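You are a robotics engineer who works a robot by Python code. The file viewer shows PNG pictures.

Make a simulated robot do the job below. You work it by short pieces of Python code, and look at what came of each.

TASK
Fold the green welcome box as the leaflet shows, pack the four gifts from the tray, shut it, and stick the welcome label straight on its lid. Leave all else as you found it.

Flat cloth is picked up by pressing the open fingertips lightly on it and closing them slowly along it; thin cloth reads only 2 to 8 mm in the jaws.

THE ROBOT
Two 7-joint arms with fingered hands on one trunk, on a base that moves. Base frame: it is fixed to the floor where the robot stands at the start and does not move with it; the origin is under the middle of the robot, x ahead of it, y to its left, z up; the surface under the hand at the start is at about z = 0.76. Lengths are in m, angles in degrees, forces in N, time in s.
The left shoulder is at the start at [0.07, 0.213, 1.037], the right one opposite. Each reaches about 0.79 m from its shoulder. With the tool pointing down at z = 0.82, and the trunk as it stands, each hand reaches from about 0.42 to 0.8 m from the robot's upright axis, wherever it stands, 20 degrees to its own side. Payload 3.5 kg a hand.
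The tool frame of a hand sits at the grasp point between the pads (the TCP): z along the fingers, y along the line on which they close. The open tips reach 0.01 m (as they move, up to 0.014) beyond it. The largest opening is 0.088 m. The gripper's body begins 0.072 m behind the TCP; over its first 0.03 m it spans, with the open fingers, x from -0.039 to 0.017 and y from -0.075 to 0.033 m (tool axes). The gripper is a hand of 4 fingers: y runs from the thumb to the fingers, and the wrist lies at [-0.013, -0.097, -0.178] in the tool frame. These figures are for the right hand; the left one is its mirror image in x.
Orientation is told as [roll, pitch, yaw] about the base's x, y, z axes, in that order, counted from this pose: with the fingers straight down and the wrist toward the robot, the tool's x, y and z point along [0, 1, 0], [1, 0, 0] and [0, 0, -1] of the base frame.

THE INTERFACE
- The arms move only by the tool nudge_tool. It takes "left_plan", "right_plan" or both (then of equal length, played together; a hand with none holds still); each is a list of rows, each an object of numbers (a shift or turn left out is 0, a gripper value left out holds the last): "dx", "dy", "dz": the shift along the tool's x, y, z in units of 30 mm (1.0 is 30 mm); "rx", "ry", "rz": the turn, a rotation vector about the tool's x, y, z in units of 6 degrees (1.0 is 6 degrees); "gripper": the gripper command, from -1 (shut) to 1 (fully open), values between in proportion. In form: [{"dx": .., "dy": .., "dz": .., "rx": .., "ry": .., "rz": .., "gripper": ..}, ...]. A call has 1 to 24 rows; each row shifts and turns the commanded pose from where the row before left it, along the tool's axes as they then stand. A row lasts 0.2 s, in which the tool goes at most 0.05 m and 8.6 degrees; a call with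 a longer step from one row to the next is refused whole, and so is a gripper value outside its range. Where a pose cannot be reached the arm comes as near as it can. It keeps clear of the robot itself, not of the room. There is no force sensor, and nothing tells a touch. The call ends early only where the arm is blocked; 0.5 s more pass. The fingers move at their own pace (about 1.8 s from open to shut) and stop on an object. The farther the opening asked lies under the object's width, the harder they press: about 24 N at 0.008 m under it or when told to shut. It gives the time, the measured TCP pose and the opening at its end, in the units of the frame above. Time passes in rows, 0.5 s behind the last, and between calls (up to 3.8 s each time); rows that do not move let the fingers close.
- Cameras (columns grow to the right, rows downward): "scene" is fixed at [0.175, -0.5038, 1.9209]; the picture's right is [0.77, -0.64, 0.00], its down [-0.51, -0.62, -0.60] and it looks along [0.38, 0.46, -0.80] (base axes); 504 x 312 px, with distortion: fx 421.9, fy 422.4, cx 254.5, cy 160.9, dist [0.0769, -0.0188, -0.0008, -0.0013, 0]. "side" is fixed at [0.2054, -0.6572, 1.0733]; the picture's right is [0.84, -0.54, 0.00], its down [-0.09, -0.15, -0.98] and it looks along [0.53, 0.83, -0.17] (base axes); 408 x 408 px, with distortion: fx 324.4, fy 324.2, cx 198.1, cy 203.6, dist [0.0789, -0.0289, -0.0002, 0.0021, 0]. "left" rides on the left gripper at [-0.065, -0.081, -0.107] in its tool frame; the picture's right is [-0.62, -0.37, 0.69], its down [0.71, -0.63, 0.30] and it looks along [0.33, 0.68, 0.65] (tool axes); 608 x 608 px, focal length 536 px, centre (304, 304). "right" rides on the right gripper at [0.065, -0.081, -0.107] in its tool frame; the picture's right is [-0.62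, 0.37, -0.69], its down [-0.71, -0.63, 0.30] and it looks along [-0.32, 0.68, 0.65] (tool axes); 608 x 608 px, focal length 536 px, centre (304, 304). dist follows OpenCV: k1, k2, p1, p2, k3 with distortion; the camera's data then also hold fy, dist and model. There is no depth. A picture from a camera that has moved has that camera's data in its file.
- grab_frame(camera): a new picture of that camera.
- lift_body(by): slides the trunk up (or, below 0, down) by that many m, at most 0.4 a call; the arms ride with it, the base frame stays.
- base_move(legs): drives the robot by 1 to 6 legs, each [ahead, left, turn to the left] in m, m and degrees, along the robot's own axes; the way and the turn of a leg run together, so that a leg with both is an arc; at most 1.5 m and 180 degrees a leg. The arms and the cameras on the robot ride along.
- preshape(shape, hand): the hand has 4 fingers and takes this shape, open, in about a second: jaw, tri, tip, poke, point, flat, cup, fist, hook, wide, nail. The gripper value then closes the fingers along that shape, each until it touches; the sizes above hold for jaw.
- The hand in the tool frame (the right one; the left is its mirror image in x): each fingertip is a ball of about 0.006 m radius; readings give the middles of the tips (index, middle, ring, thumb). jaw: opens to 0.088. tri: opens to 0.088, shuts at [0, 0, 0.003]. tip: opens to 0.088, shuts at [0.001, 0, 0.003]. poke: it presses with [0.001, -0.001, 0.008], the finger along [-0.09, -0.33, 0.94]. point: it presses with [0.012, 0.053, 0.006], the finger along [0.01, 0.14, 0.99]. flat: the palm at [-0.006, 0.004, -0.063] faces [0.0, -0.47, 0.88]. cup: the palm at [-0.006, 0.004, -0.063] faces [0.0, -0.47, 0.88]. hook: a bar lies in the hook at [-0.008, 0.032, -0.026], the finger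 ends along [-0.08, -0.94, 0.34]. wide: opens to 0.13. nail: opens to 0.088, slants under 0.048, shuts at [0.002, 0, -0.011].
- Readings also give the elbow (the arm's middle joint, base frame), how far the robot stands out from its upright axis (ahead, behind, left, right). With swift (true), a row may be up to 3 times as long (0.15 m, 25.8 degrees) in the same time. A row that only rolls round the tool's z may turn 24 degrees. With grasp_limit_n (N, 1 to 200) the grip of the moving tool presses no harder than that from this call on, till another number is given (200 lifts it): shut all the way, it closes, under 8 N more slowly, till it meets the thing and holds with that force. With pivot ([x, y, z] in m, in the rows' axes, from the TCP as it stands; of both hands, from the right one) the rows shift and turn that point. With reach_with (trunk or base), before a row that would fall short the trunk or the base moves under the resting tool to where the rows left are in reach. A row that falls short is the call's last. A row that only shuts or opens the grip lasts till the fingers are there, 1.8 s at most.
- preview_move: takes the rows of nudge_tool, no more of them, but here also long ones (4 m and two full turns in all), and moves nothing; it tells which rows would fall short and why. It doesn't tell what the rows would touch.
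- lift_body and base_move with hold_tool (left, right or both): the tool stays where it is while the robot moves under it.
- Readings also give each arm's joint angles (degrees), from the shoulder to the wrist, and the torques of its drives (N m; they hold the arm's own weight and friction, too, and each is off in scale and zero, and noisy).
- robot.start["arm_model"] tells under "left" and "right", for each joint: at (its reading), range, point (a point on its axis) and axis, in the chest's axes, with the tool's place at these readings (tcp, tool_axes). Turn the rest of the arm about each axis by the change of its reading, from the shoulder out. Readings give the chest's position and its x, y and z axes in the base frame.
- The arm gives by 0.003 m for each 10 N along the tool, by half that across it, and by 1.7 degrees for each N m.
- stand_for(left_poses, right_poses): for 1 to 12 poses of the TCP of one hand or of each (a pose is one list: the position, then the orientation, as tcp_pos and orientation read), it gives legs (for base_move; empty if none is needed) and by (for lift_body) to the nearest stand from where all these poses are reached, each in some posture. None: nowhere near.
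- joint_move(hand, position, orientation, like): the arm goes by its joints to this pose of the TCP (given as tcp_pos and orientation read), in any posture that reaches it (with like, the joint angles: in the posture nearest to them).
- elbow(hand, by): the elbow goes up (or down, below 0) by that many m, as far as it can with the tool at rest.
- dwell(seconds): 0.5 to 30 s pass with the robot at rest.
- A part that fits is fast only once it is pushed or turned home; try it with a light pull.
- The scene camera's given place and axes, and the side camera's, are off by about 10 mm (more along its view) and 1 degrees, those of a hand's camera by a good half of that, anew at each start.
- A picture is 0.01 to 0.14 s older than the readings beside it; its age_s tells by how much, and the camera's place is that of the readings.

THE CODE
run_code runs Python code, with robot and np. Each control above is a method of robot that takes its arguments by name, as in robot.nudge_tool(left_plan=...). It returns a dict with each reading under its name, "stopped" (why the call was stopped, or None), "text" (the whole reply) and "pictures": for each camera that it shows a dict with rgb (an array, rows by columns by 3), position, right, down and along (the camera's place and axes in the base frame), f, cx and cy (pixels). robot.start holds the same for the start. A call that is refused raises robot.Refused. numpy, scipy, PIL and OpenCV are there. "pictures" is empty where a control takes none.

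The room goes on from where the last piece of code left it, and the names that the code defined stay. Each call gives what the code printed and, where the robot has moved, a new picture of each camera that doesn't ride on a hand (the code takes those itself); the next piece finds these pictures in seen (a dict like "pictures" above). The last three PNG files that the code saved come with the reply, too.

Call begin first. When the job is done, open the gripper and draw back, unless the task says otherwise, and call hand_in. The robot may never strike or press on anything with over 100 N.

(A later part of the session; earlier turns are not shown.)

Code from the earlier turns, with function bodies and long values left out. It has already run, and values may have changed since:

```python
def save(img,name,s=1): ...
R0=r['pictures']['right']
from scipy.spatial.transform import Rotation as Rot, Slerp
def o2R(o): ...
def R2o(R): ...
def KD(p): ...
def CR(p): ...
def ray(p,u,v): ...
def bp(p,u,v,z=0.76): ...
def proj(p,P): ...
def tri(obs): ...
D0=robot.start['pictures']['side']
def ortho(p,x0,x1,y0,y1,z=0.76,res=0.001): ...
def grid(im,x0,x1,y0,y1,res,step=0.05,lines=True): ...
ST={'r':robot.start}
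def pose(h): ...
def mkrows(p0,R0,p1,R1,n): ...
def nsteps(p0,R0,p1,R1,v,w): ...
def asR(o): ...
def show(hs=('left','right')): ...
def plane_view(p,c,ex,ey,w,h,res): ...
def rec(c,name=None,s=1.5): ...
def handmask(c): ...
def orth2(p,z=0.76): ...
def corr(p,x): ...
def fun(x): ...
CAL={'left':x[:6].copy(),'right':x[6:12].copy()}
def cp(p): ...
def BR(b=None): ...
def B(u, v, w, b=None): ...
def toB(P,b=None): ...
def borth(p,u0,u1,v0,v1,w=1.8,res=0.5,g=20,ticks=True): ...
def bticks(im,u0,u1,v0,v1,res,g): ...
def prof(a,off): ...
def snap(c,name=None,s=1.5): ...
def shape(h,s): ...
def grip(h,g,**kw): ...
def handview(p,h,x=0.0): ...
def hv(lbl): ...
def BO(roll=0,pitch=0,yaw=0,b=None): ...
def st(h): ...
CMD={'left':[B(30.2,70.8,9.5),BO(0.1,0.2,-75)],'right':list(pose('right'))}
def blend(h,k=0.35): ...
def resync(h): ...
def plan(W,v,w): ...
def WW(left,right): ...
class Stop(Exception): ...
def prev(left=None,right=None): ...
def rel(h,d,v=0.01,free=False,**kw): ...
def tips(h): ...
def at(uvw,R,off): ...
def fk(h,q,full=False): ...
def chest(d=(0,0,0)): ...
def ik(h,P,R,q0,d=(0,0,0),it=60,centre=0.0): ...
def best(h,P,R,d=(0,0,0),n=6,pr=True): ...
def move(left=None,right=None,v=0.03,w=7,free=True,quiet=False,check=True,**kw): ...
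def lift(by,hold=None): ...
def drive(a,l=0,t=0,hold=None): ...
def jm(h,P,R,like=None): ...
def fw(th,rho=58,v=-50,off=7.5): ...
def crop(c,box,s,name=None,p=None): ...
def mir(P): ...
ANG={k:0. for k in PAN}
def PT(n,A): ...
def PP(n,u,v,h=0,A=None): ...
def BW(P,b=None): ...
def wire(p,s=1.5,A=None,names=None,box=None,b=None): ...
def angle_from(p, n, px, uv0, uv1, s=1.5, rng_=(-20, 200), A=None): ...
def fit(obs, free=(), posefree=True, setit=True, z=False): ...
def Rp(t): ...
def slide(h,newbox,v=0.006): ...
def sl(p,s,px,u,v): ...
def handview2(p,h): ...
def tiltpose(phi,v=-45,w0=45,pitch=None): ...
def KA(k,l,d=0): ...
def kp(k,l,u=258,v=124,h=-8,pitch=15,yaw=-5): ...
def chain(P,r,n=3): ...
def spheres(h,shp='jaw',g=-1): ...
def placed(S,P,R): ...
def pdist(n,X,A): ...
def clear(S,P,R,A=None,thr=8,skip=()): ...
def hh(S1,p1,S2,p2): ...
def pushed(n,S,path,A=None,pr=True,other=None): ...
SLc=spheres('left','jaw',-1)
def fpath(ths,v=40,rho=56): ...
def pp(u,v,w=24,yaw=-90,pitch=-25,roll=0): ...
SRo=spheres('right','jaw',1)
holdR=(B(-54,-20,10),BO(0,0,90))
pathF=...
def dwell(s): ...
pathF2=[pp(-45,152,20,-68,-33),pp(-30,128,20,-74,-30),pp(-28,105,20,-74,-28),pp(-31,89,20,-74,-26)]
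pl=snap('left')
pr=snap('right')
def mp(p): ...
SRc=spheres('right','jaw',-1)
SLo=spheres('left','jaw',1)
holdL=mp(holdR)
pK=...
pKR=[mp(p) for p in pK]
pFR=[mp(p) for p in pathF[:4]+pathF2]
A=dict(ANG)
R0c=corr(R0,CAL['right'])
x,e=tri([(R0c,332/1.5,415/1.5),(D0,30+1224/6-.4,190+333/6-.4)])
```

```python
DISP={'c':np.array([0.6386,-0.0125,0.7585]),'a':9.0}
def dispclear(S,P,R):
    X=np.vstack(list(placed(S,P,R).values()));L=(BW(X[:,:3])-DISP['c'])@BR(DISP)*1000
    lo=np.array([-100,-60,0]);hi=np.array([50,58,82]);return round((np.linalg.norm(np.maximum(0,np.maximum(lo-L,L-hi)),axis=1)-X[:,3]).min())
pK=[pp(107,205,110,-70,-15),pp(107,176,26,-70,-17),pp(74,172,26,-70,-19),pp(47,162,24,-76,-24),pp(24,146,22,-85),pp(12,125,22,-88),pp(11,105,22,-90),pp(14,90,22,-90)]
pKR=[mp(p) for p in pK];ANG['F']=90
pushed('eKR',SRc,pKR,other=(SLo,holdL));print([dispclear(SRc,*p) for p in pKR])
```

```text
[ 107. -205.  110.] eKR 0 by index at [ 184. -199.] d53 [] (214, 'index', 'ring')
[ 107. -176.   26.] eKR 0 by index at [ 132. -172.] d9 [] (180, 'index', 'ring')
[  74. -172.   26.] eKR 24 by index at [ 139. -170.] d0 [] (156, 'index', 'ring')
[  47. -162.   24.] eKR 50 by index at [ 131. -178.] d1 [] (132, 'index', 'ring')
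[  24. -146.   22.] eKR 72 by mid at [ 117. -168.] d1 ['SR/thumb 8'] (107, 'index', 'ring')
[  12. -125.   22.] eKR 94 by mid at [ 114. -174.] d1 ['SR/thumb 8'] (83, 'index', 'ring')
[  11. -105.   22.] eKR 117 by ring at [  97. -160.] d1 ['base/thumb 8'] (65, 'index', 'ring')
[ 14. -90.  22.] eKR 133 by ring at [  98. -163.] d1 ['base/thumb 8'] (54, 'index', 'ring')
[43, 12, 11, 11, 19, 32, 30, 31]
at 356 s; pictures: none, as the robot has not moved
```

```python
def scan(h,S,path,A=None,thr=10,other=None,start=True):
    pts=([tuple(CMD[h])] if start else [])+[p[:2] for p in path];worst={}
    for i in range(len(pts)-1):
        (P0,R0_),(P1,R1_)=pts[i],pts[i+1];R1_=R0_ if R1_ is None else R1_;pts[i+1]=(P1,R1_)
        sl_=Slerp([0,1],Rot.from_matrix([R0_,R1_]))
        for t in np.linspace(0,1,nsteps(P0,R0_,P1,R1_,0.01,5)+1):
            P,R=P0+(P1-P0)*t,sl_(t).as_matrix();L=[(s.split()[0],float(s.split()[1])) for s in clear(S,P,R,A,thr)]
            d=dispclear(S,P,R)
            if d<thr: L.append(('DISP',d))
            if other:
                d=hh(S,(P,R),*other)
                if d[0]<thr+10: L.append(('HAND',d[0]))
            for k,d in L:
                if k not in worst or d<worst[k][0]: worst[k]=(d,i)
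    print('scan',worst);return worst
scan('right',SRc,[mp(pp(-20,215,120,-70,-15))]+pKR[:2],other=(SLo,holdL))
move(right=[mp(pp(-20,215,120,-70,-15)),pKR[0]])
move(right=pKR[1],v=0.012)
move(right=pKR[2:5],v=0.006,free=False)
ANG['eKR']=72;a=wire(snap('left'),1.0)
move(right=pKR[5:],v=0.006,free=False);dwell(2)
move(right=[mp(pp(11,105)),mp(pp(12,125)),mp(pp(5,165,32))],v=0.008,free=False)
ANG['eKR']=92;b=wire(snap('left'),1.0)
move(right=[mp(pp(-15,215,50,-80)),mp(pp(-70,225,70,-60,-30)),pFR[0]])
move(right=pFR[1],v=0.012)
move(right=pFR[2:4],v=0.005,free=False)
ANG['eFR']=35;c=wire(snap('left'),1.0)
save(np.hstack([a,b,c]),'a.png',0.85)
```

```text
scan {'DR/palm': (5.0, 2), 'eKR/index': (9.0, 2)}
r [ 108.7 -205.7  107.1] [  0.  -15.   69.9] err [ 1.7 -0.7 -2.9] 0.1deg gap 0.0 tq [23.68, -1.14, 3.8, -3.32, -1.43]
r [ 108.9 -175.8   26. ] [ -0.2 -17.1  70. ] err [1.9 0.2 0. ] 0.2deg gap 0.0 tq [24.37, 0.27, 3.65, -2.6, -1.46]
r [  23.5 -144.5   23.1] [ -0.2 -25.2  85.1] err [-0.5  1.5  1.1] 0.3deg gap 0.0 tq [22.24, -0.33, 4.39, -1.52, -1.72]
r [ 13.4 -90.4  23.6] [ -0.4 -25.2  90. ] err [-0.6 -0.4  1.6] 0.5deg gap 0.0 tq [22.67, 0.14, 4.4, -1.74, -1.75]
r [   5.4 -165.2   32.6] [ -0.3 -25.2  90.1] err [ 0.4 -0.2  0.6] 0.3deg gap 0.0 tq [21.52, -0.54, 4.34, -1.85, -1.49]
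r [-126.4 -215.5   58.1] [ -0.  -33.   55.1] err [-1.4 -0.5 -1.9] 0.1deg gap 0.0 tq [7.8, -2.74, 3.83, 1.73, -1.77]
r [-111.6 -175.4   21.9] [  0.1 -33.   55.1] err [0.4 0.6 1.9] 0.2deg gap 0.0 tq [12.9, -0.75, 3.31, 1.54, -1.71]
r [ -67.  -165.3   20.4] [  0.  -32.9  62. ] err [-1.   0.7  0.4] 0.1deg gap 0.0 tq [15.76, -1.14, 3.58, 0.27, -2.07]
at 380 s; pictures: scene, side, a.png
```

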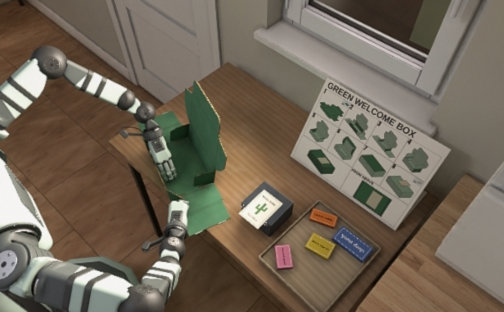

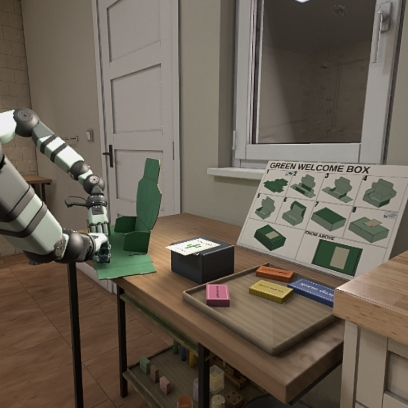

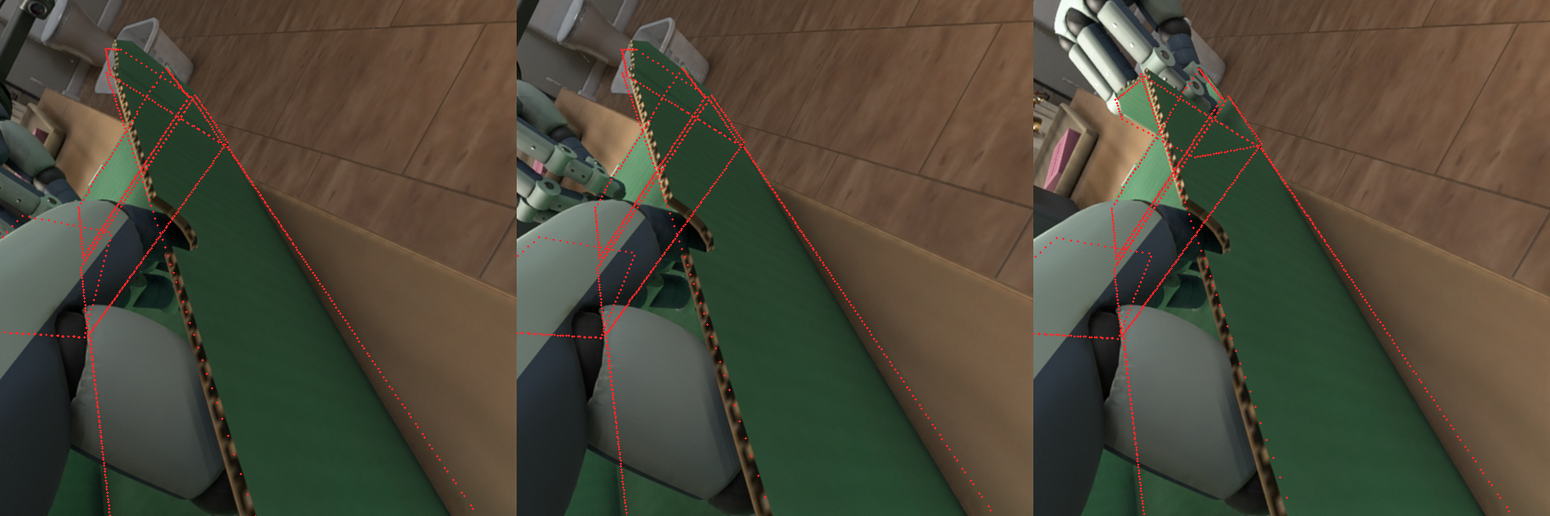

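```python
move(right=pFR[4:],v=0.006,free=False);dwell(2)
move(right=[mp(pp(-28,106,22,-74)),mp(pp(-28,125,22,-74)),mp(pp(-25,165,35,-74))],v=0.008,free=False)
move(right=mp((B(0,190,130),BO(0,10,-55))))
ANG['eFR']=94
pr=snap('right')
save(wire(pr,1.3),'a.png');
```

```text
r [-31.8 -89.4  21. ] [  0.2 -26.3  73.7] err [-0.8 -0.4  1. ] 0.4deg gap 0.0 tq [19.5, -0.38, 3.99, -1.0, -1.91]
r [ -24.7 -166.4   35.8] [ -0.1 -25.2  73.8] err [ 0.3 -1.4  0.8] 0.3deg gap 0.0 tq [17.78, -0.99, 4.06, -1.46, -1.85]
r [   0.2 -188.6  132.5] [ 0.  10.  54.8] err [0.2 1.4 2.5] 0.2deg gap 0.0 tq [18.32, -0.92, 3.1, -3.57, -0.78]
at 392 s; pictures: scene, side, a.png
```

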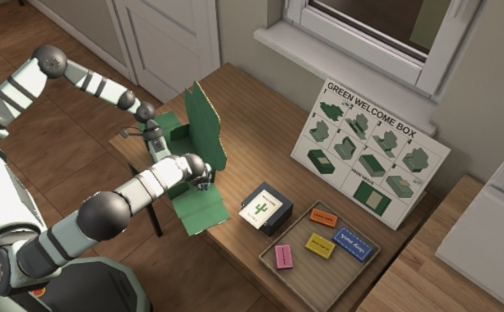

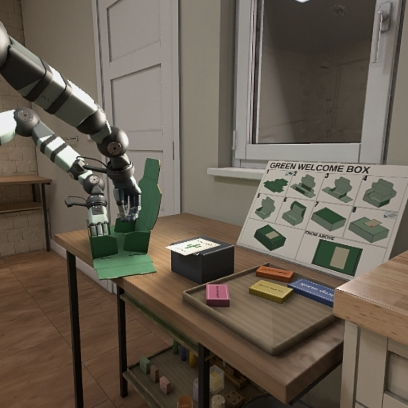

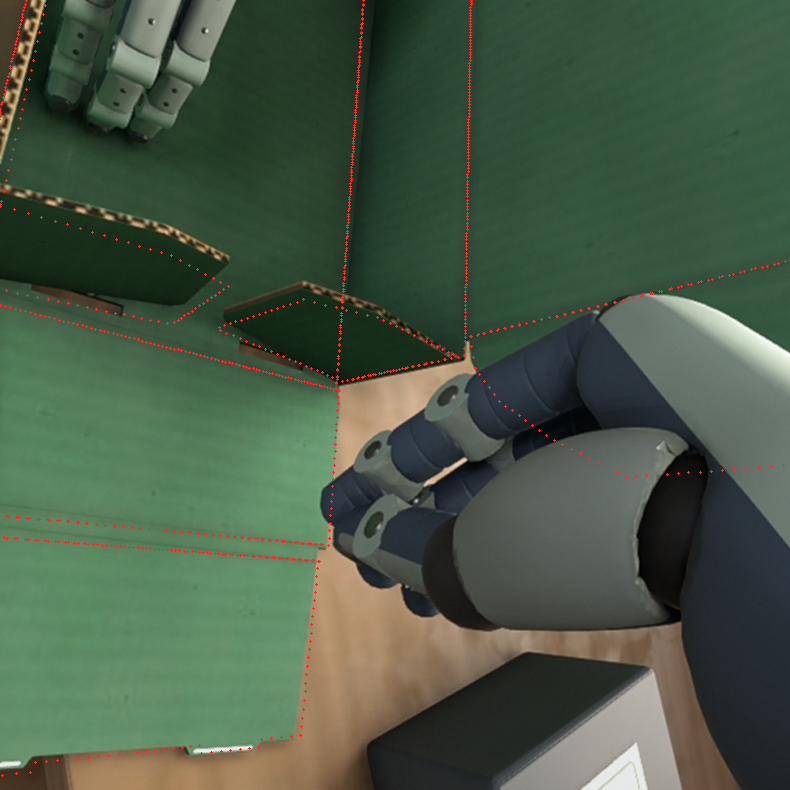

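```python
ANG['eFR']=102;ANG['eKR']=97
rel('left',[0,0,26],v=0.006,free=True)
move(left=(B(-42,38,22),None),v=0.01);move(left=(B(-42,38,-4),None),v=0.006,free=False)
holdL=(B(-42,38,10),BO(0,0,-90))
move(right=mp((B(-40,250,110),BO(0,-15,-70))))
shape('right','nail');grip('right',0);TH=np.array(ST['r']['right_fingertips'][3])
SRn=spheres('right','nail')
def SA(s,a=0,b=0,side='R'):
    A=dict(ANG);A['S'+side]=s;A['s'+side]=a;A['I'+side]=b;return A
def sp(s,a=0,b=0,u=-45,vv=247,h=-9,pitch=-35,yaw=75): return at(PP('IR',u,-vv,h,SA(s,a,b)),BO(0,pitch,yaw),TH)
p1=[at((-48,-285,40),BO(0,-35,75),TH),at((-48,-280,-12),BO(0,-35,75),TH),at((-48,-251,-12),BO(0,-35,75),TH)]
p2=[sp(s,u=np.interp(s,[5,40],[-48,-15])) for s in (4,10,20,30,40,50,60,70,80,88)]
prev(right=p1+p2);scan('right',SRn,p1,other=(SLo,holdL))
for s,p_ in zip((4,10,20,30,40,50,60,70,80,88),p2): print(s,clear(SRn,*p_,A=SA(s)),dispclear(SRn,*p_))
```

```text
l [-55.6  19.7  22.1] [  0.   -0.1 -90. ] err [-1.6 -0.3  0.1] 0.0deg gap 0.0815 tq [10.72, 1.59, 1.8, -3.4, -0.95]
l [-42.5  38.3  21.5] [  0.   -0.2 -90. ] err [-0.5  0.3 -0.5] 0.1deg gap 0.0815 tq [10.29, 1.75, 1.78, -3.83, -1.04]
l [-39.4  34.2  11.8] [  1.2  -1.9 -90.1] err [ 2.6 -3.8 15.8] 2.1deg gap 0.0844 tq [1.28, -1.37, -2.8, 0.75, 2.43]
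r [ -43.6 -251.5  110.5] [ -0.3 -15.1  70.1] err [-3.6 -1.5  0.5] 0.3deg gap 0.0 tq [14.77, -4.34, 4.37, -2.26, -1.44]
every row is in reach
right fingertips at the last pose, as now bent (base frame): [[0.501, 0.227, 0.922], [0.49, 0.187, 0.927], [0.5, 0.175, 0.931], [0.48, 0.185, 0.89]]
scan {'table/thumb': (-25.0, 1), 'IR/mid': (5.0, 2), 'IR/thumb': (1.0, 2)}
4 ['IR/thumb -2', 'table/thumb -12'] 76
10 ['IR/thumb -2', 'table/thumb 2'] 71
20 ['IR/thumb 1'] 67
30 ['IR/thumb 1'] 69
40 ['IR/thumb 1'] 76
50 ['IR/thumb 1'] 90
60 ['IR/thumb 1'] 102
70 ['IR/thumb 0'] 112
80 ['IR/thumb 0'] 123
88 ['IR/thumb -0'] 131
at 404 s; pictures: scene, side
```

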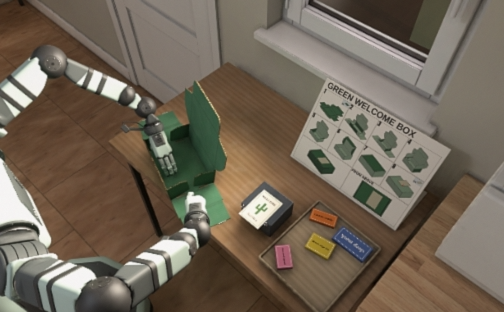

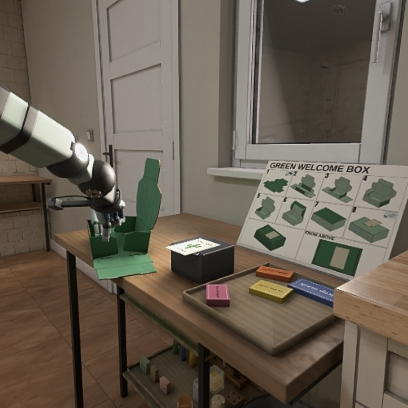

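```python
move(right=p1[0]);move(right=p1[1:],v=0.01)
a=wire(snap('right'),1.0)
move(right=p2[:6],v=0.007,free=False)
ANG['SR']=48;b=wire(snap('right'),1.0);save(np.hstack([a,b]),'a.png');crop('side',(60,150,220,300),4,'b.png');st('left')
```

```text
r [ -37.7 -257.6   48. ] [  0.1 -34.9  75. ] err [ 1.7 -1.7  1.1] 0.1deg gap 0.0441 tq [15.74, -1.47, 3.85, -1.04, -1.57]
r [ -39.2 -222.9   -4.5] [  0.1 -34.9  74.9] err [ 0.2 -0.9  0.6] 0.1deg gap 0.0441 tq [16.25, -0.13, 3.65, -0.57, -1.75]
r [  -6.2 -177.9  102.4] [  0.2 -35.   74.9] err [ 0.1 -0.1 -0.5] 0.2deg gap 0.0441 tq [19.18, -1.8, 4.89, -1.3, -1.99]
l [-42.1  35.8  12. ] [  1.1  -1.7 -90.4] tips [[-4.4, 50.0, 1.6], [9.0, 51.1, 3.6], [22.3, 50.3, 0.4], [0.2, -49.8, 0.6]] tq [0.92, -1.99, -1.86, 1.14, 1.84, 0.82, -0.05]
at 417 s; pictures: scene, side, a.png, b.png
```

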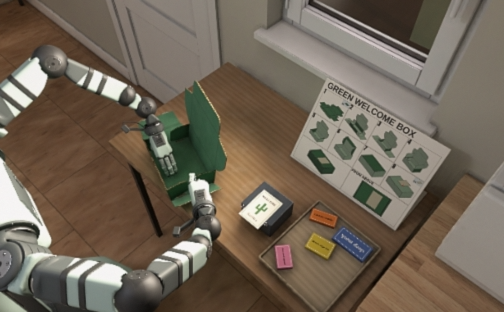

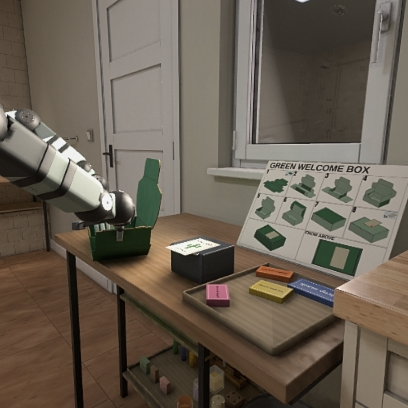

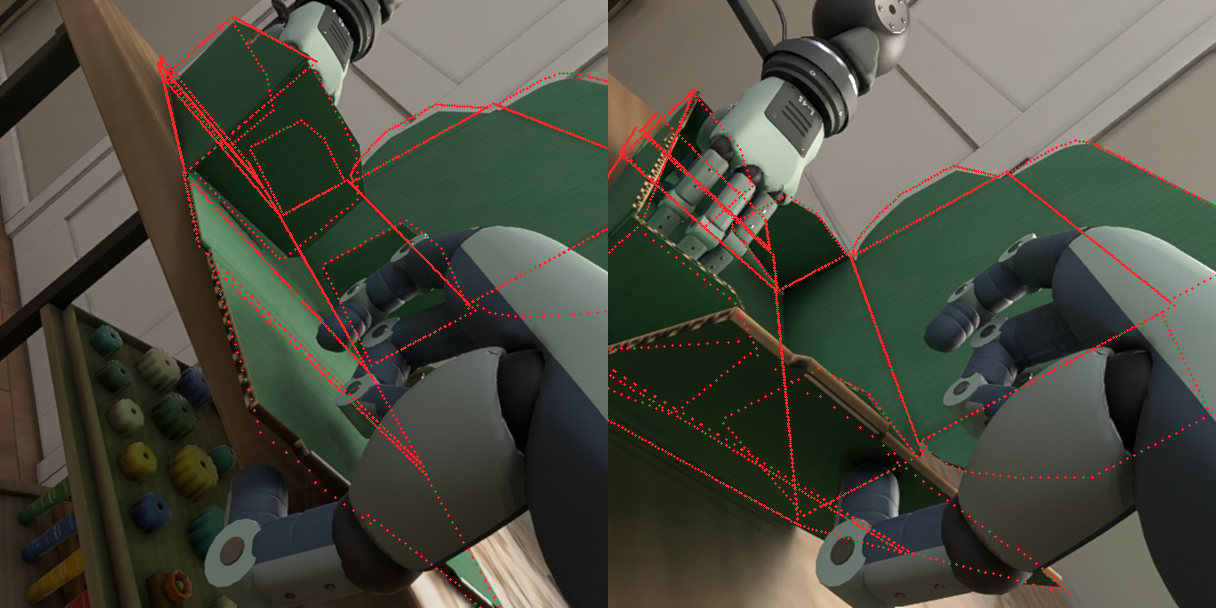

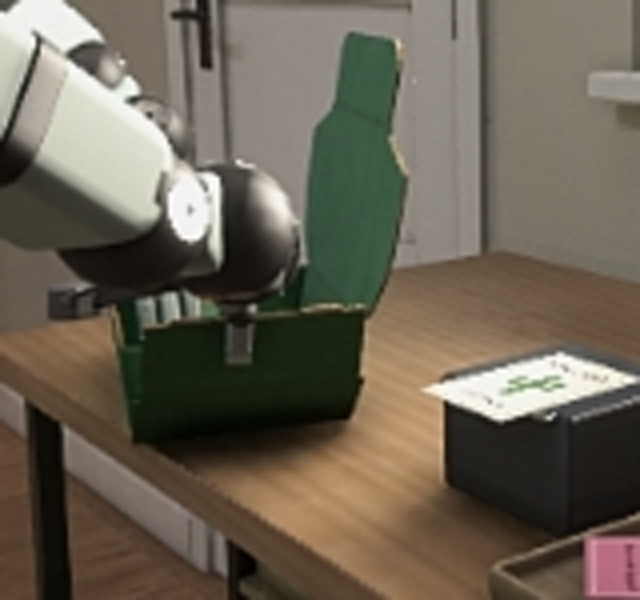

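```python
p3=[sp(90,a,0,u=-10,vv=246,pitch=np.interp(a,[0,70],[-35,-22]),yaw=80) for a in (0,15,30,45,60,75)]
for a,p_ in zip((0,15,30,45,60,75),p3): print(a,clear(SRn,*p_,A=SA(90,a)),hh(SRn,p_,SLo,holdL))
move(right=p2[6:]+p3[:1],v=0.007,free=False)
ANG['SR']=89;a=wire(snap('right'),1.0);a2=crop('side',(60,150,220,300),4)
move(right=p3[1:5],v=0.005,free=False)
ANG['sR']=58;b=wire(snap('right'),1.0);save(np.hstack([a,b]),'a.png');save(np.hstack([a2,crop('side',(60,150,220,300),4)]),'b.png');st('left')
```

```text
0 ['IR/thumb -0'] (111, 'index', 'palm')
15 ['IR/thumb -0'] (98, 'index', 'palm')
30 ['IR/thumb -0'] (82, 'index', 'palm')
45 ['IR/thumb -0'] (65, 'index', 'palm')
60 ['IR/thumb -0'] (47, 'index', 'palm')
75 ['IR/thumb -0'] (30, 'index', 'palm')
r [ -2.8 -93.  139.7] [ -0.1 -35.1  79.9] err [1.1 1.8 1.3] 0.2deg gap 0.0445 tq [19.54, -0.85, 4.8, -2.27, -2.06]
r [ -4.8 -36.6 109. ] [  0.  -23.8  80.1] err [-1.  -0.4 -0.5] 0.1deg gap 0.0444 tq [20.9, -0.29, 4.2, -2.25, -1.23]
l [-41.2  34.9  12.4] [  1.2  -1.8 -90.2] tips [[-4.4, 50.0, 1.6], [8.9, 49.9, 2.4], [22.3, 50.3, 0.4], [0.2, -49.8, 0.6]] tq [1.69, -2.17, -2.69, 0.97, 2.31, 0.75, -0.07]
at 427 s; pictures: scene, side, a.png, b.png
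```

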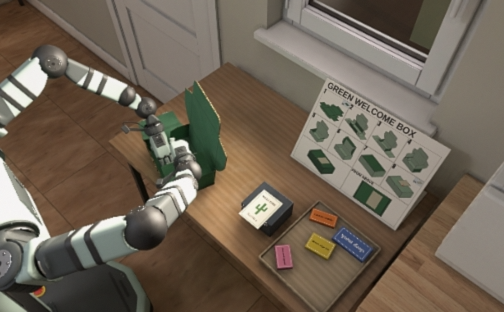

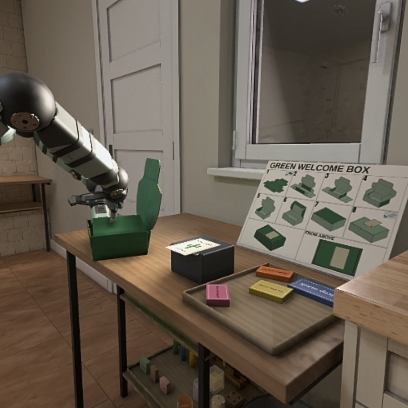

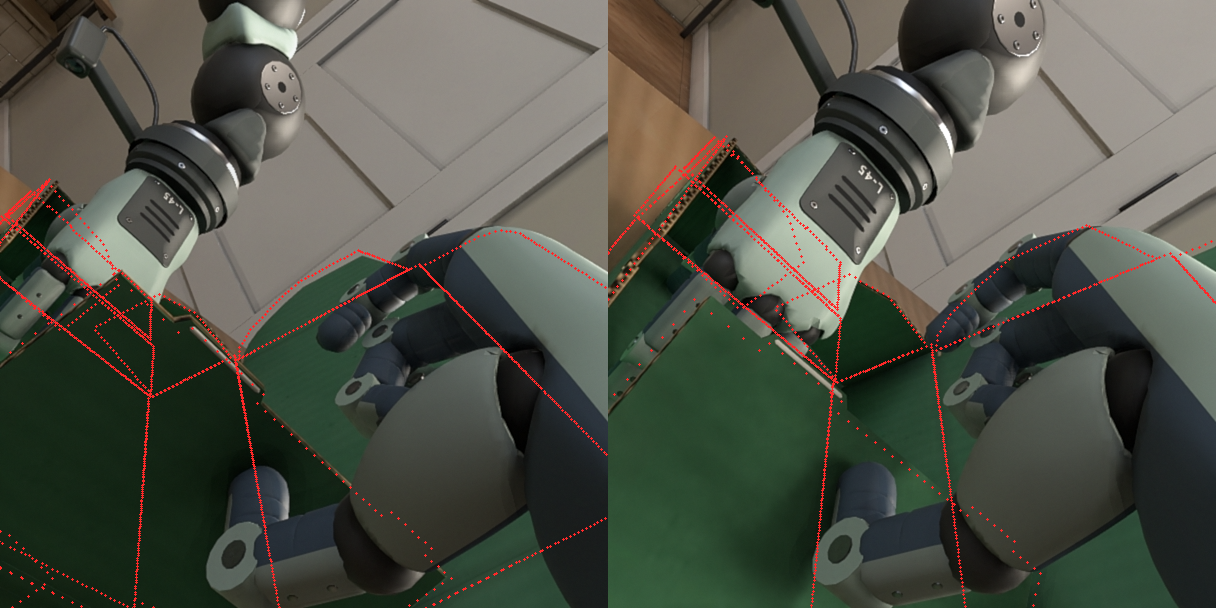

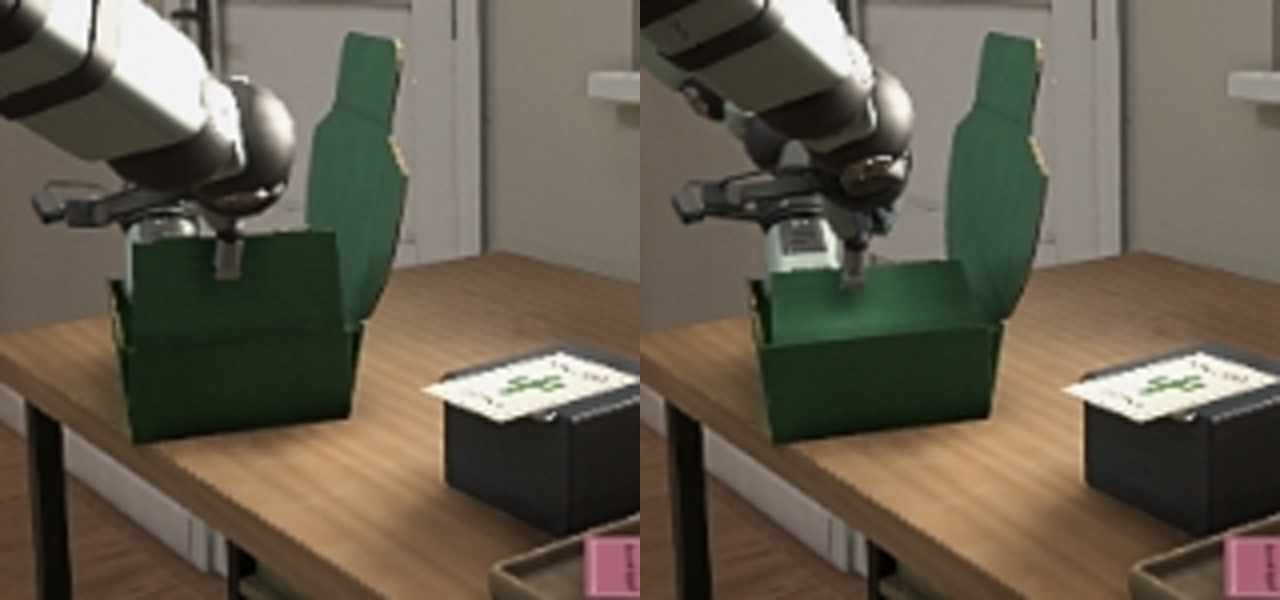

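```python
move(right=p3[5:],v=0.005,free=False);dwell(1)
rel_path=[sp(s,a,0,u=-10,vv=248,h=-12,pitch=-25,yaw=80) for s,a in ((90,55),(85,42),(72,36),(58,33),(45,28))]
move(right=rel_path,v=0.008,free=False)
move(right=(B(-20,-215,165),BO(0,-10,75)))
shape('right','jaw')
ANG['SR']=55;ANG['sR']=40
pr=snap('right');save(wire(pr,1.3),'a.png');crop('side',(60,150,220,300),4,'b.png');
```

```text
r [ -3.3 -25.3  94.9] [  0.2 -21.9  80.1] err [0.5 2.7 0.3] 0.3deg gap 0.0438 tq [20.82, 0.46, 3.64, -2.26, -1.4]
r [  -3.9 -164.   106.1] [ -0.  -25.2  79.9] err [-0.1 -0.1 -2.5] 0.2deg gap 0.0433 tq [17.49, -1.4, 3.27, -2.44, -0.99]
r [ -20.  -214.6  164.9] [ -0.2 -10.1  75. ] err [ 0.   0.4 -0.1] 0.2deg gap 0.0438 tq [17.46, -2.76, 4.09, -2.7, -1.3]
at 440 s; pictures: scene, side, a.png, b.png
```

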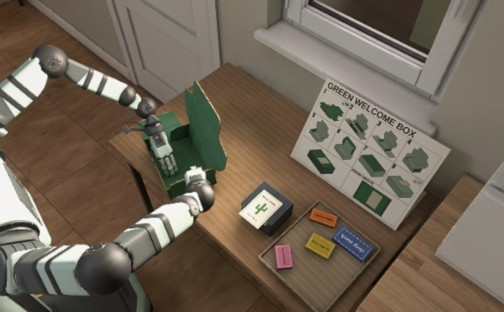

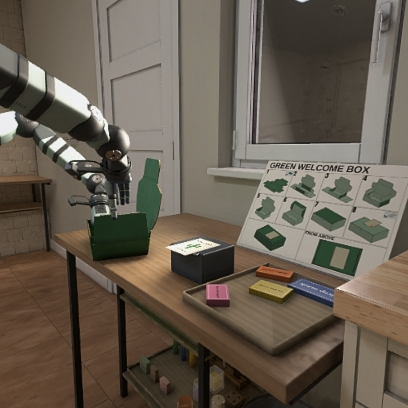

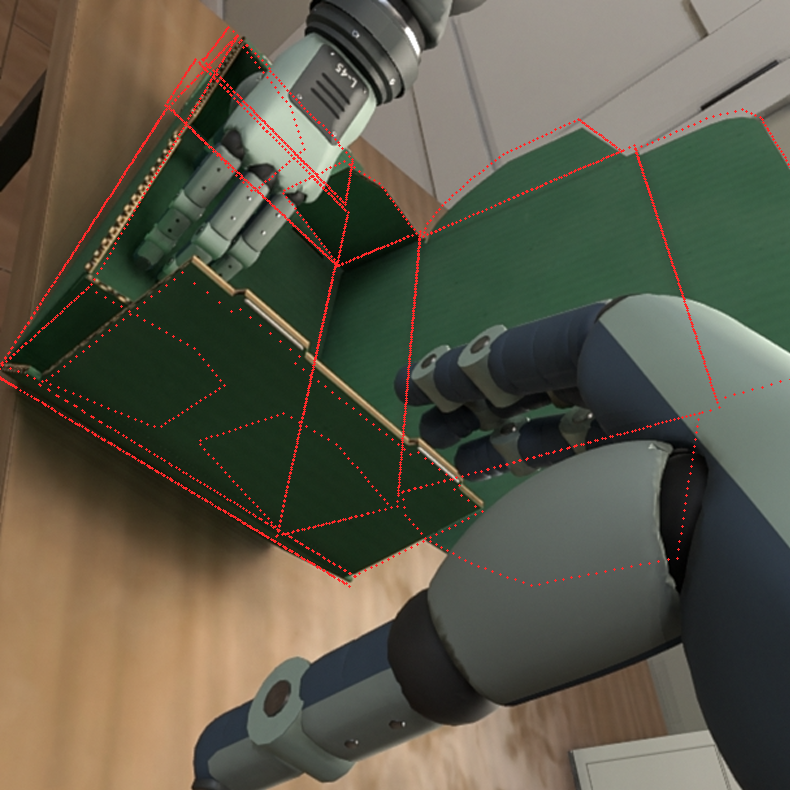

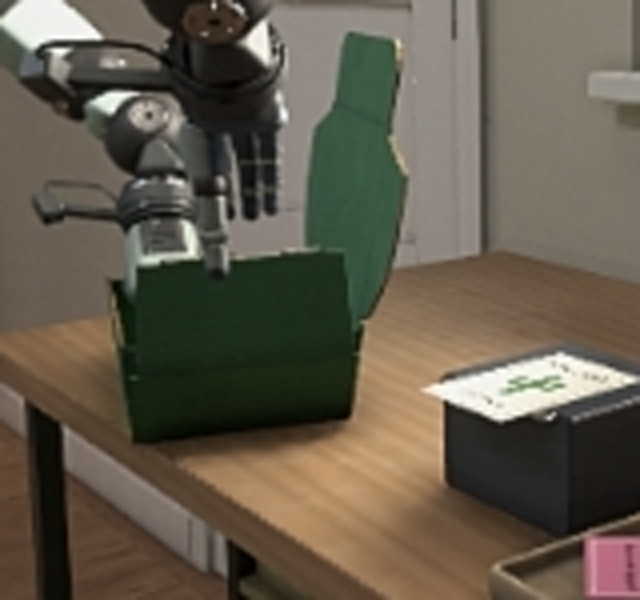

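```python
ANG['SR']=56;ANG['sR']=43
def rollpose(s,a,b,pitch,side='R',g=None,vv=240,h=-8.5,u=0,thumbv=125):
    sg=-1 if side=='R' else 1
    P=PP('I'+side,u,sg*vv,h,SA(s,a,b,side))
    if g is None:
        dist=(thumbv-abs(P[1]))/np.cos(np.radians(pitch));g=(dist-12)/44-1
    yf=(44*(g+1)+12)/2
    pos,R=at(P,BO(0,pitch,-sg*90),[0.009*sg,yf/1000,0.003]);return (pos,R,float(np.clip(g,-1,1)))
seq=[(56,43,0,-20,0.3,-20),(56,43,0,-20,0.3,-10),(70,50,0,-20,0.3,-9),(85,55,0,-20,0.3,-9),(90,70,0,-20,0.3,-9),(90,90,0,-20,0.3,-9),(90,90,20,-20,0.3,-8.5),(90,90,40,-15,None,-8.5),(90,90,52,-11,None,-8.5),(90,90,62,-8,None,-8.5),(90,90,72,-4,None,-8.5),(90,90,82,0,None,-8.5)]
RP=[rollpose(s,a,b,p,g=g,h=h) for s,a,b,p,g,h in seq]
for q,p_ in zip(seq,RP):
    S_=spheres('right','jaw',p_[2]);print(q[:3],toB(p_[0]).round(),round(p_[2],2),clear(S_,*p_[:2],A=SA(*q[:3]),thr=4),hh(S_,p_,SLo,holdL))
prev(right=RP);scan('right',spheres('right','jaw',0.3),[(RP[0][0]+[0,-0.005,0.04],RP[0][1]),RP[0]])
```

```text
(56, 43, 0) [  -9. -199.  107.] 0.3 [] (160, 'index', 'ring')
(56, 43, 0) [  -9. -189.  106.] 0.3 ['IR/mid 2'] (150, 'index', 'ring')
(70, 50, 0) [  -9. -153.  109.] 0.3 ['IR/mid 2'] (121, 'index', 'ring')
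(85, 55, 0) [  -9. -118.  103.] 0.3 ['IR/mid 2'] (89, 'index', 'palm')
(90, 70, 0) [  -9. -100.   88.] 0.3 ['IR/mid 2'] (65, 'index', 'ring')
(90, 90, 0) [ -9. -94.  70.] 0.3 ['SR/thumb 2', 'IR/mid 2'] (50, 'index', 'ring')
(90, 90, 20) [ -9. -94.  52.] 0.3 ['SR/thumb 2', 'IR/mid 1'] (41, 'index', 'ring')
(90, 90, 40) [ -9. -96.  40.] 0.12 ['SR/thumb 2', 'IR/mid 1'] (42, 'index', 'ring')
(90, 90, 52) [ -9. -99.  35.] -0.05 ['SR/thumb 2', 'IR/mid 1'] (45, 'index', 'ring')
(90, 90, 62) [  -9. -102.   31.] -0.2 ['SR/thumb 2', 'IR/mid 1'] (49, 'index', 'ring')
(90, 90, 72) [  -9. -105.   28.] -0.37 ['SR/thumb 2', 'IR/index 1'] (52, 'mid', 'ring')
(90, 90, 82) [  -9. -109.   26.] -0.56 ['eFR/index -3', 'eKR/ring 2', 'SR/thumb 3', 'IR/index 0'] (57, 'mid', 'ring')
every row is in reach
right fingertips at the last pose, as now bent (base frame): [[0.492, 0.254, 0.781], [0.507, 0.252, 0.781], [0.52, 0.25, 0.784], [0.48, 0.155, 0.783]]
scan {}
at 442 s; pictures: scene, side
```

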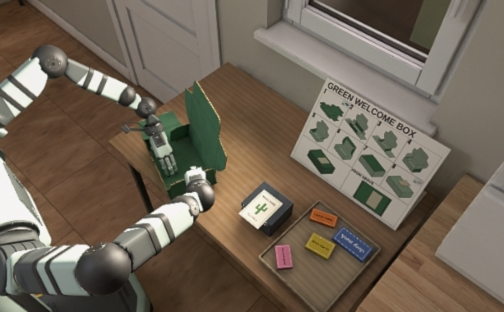

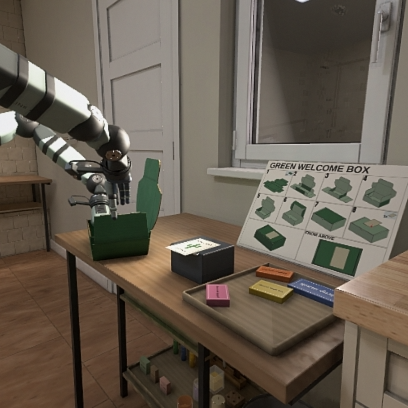

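```python
move(right=(RP[0][0]+BR()@np.array([0,-0.005,0.04]),RP[0][1],0.3));move(right=RP[0],v=0.012)
move(right=RP[1:6],v=0.005,free=False)
ANG.update(SA(90,90,0));a=wire(snap('right'),1.1);a2=crop('side',(70,190,190,280),5)
move(right=RP[6:7],v=0.004,free=False)
ANG.update(SA(90,90,20));b=wire(snap('right'),1.1);save(np.hstack([a,b]),'a.png');save(np.hstack([a2,crop('side',(70,190,190,280),5)]),'b.png');st('right')
```

```text
r [  -8.8 -203.3  143.9] [  0.1 -20.1  89.7] err [ 0.2  0.4 -3.2] 0.3deg gap 0.065 tq [19.8, -1.64, 4.11, -2.9, -1.35]
r [ -10.8 -198.8  107.2] [  0.1 -20.1  89.8] err [-1.8 -0.1  0.1] 0.2deg gap 0.0572 tq [19.68, -1.78, 4.43, -2.83, -1.59]
r [-10.3 -92.4  71.2] [ -0.  -20.4  90.4] err [-1.3  1.2  1.2] 0.6deg gap 0.0573 tq [19.6, -0.44, 3.27, -2.54, -1.06]
r [-10.4 -93.8  55.8] [ -0.1 -20.5  90.4] err [-1.4 -0.2  3.5] 0.6deg gap 0.0572 tq [18.52, -0.68, 3.09, -1.88, -0.6]
r [-10.4 -93.8  55.8] [ -0.1 -20.5  90.4] tips [[4.4, 34.4, 2.5], [-9.5, 34.4, 2.9], [-22.8, 35.2, 0.1], [0.0, -35.0, 2.4]] tq [18.52, -0.68, 3.09, -1.88, -0.6, 0.0, 0.05]
at 455 s; pictures: scene, side, a.png, b.png
```

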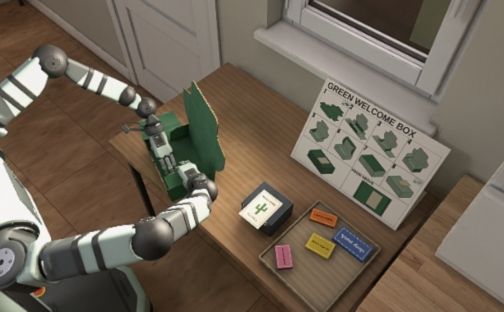

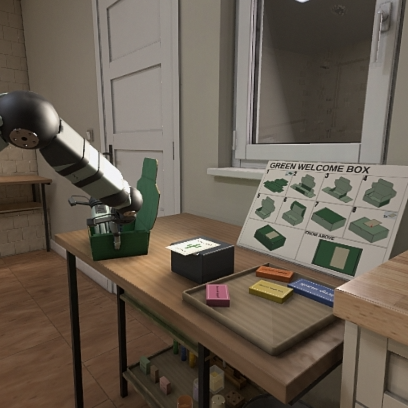

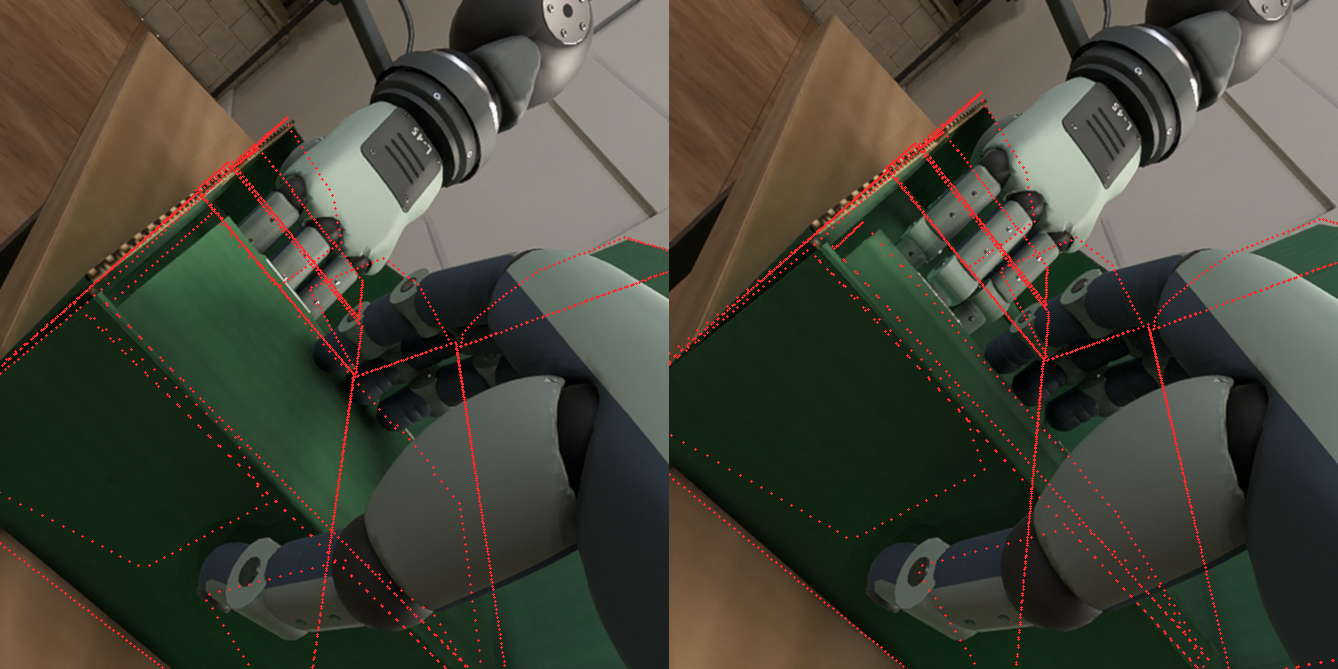

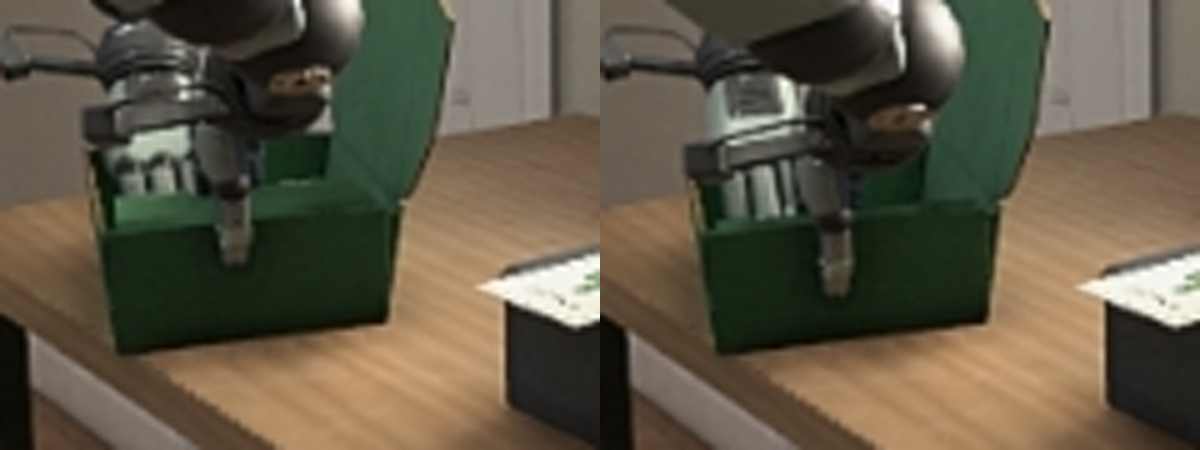

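```python
for i in (7,8,9,10):
    move(right=RP[i],v=0.004,free=False);print(tips('right')[[1,3]].tolist())
ANG.update(SA(90,90,70));ANG['K']=85
a=wire(snap('right'),1.1);b=wire(snap('left'),1.1);save(np.hstack([a,b]),'a.png');crop('side',(70,150,190,280),5,'b.png');
```

```text
r [-10.6 -96.5  42. ] [  0.  -15.5  90.2] err [-1.6 -0.3  1.8] 0.5deg gap 0.0505 tq [19.21, -0.61, 2.78, -2.6, -0.52]
[[-1.8, -66.1, 47.3], [-10.7, -126.7, 30.4]]
r [ -9.3 -97.4  37.8] [ -0.1 -11.4  90.4] err [-0.3  1.7  3.1] 0.6deg gap 0.042 tq [18.82, 0.37, 1.54, -2.76, 0.39]
[[-0.9, -68.4, 40.9], [-9.5, -120.2, 32.2]]
r [-10.5 -98.   34.9] [-0.4 -8.7 90.3] err [-1.5  4.1  4.2] 0.8deg gap 0.0389 tq [16.68, 0.47, 0.35, -2.67, 1.42]
[[-2.1, -68.9, 36.7], [-10.3, -119.5, 29.7]]
r [ -10.  -101.6   35.3] [-0.7 -4.9 90.3] err [-1.   3.9  7.4] 1.2deg gap 0.0384 tq [15.64, 0.86, -1.04, -2.44, 2.71]
[[-1.5, -72.4, 35.2], [-9.7, -122.0, 31.6]]
at 463 s; pictures: scene, side, a.png, b.png
```

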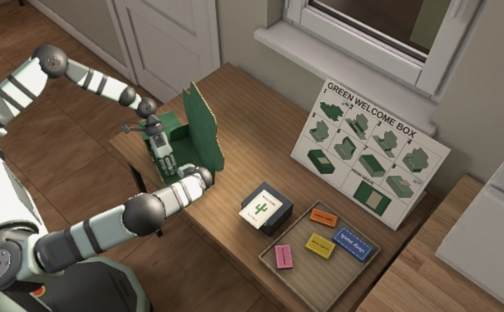

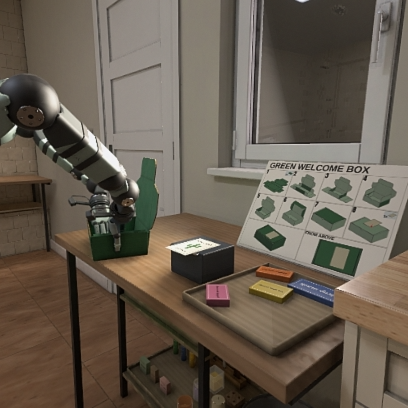

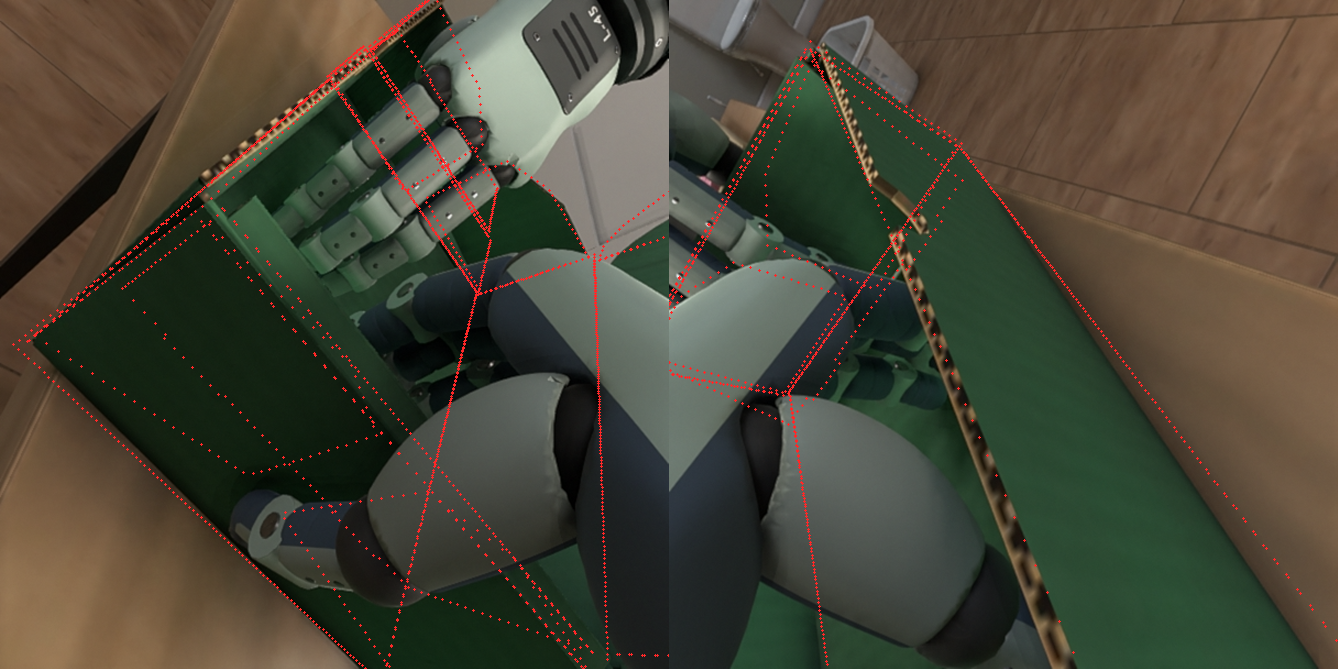

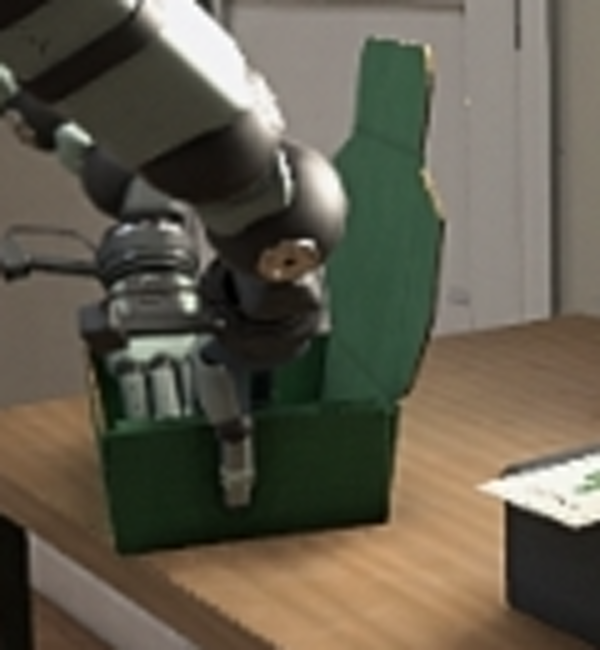

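```python
move(right=[RP[8],RP[7],RP[6]],v=0.005,free=False)
move(right=[(RP[5][0],RP[5][1],1.0)],v=0.005,free=False);grip('right',1.0)
rel('right',[0,-8,30],v=0.006);rel('right',[0,-20,40],v=0.01,free=True)
move(right=(B(-10,-190,150),BO(0,5,70)))
ANG.update(SA(62,80,20))
pr=snap('right');pl=snap('left');save(np.hstack([wire(pr,1.2),wire(pl,1.2)]),'a.png');crop('side',(70,150,190,280),5,'b.png');
```

```text
r [-10.  -95.4  52.8] [  0.  -19.9  90.1] err [-1.  -1.8  0.5] 0.1deg gap 0.057 tq [21.03, 0.2, 4.03, -2.38, -1.56]
r [ -9.3 -93.6  71.1] [  0.2 -19.9  90. ] err [-0.3 -0.1  1.1] 0.2deg gap 0.082 tq [21.22, -0.08, 3.87, -2.42, -1.63]
r [ -10.1 -103.1  100.9] [  0.2 -19.9  90.1] err [-1.1 -1.6  0.9] 0.3deg gap 0.0815 tq [20.78, -0.04, 3.92, -2.69, -1.58]
r [  -9.9 -121.8  141. ] [  0.2 -20.   89.9] err [-0.9 -0.2  1. ] 0.2deg gap 0.0815 tq [20.08, -0.66, 4.41, -3.18, -1.51]
r [  -7.9 -188.6  150.6] [-0.1  5.1 70. ] err [2.1 1.4 0.6] 0.1deg gap 0.0815 tq [18.88, -1.52, 3.44, -4.13, -0.92]
at 474 s; pictures: scene, side, a.png, b.png
```

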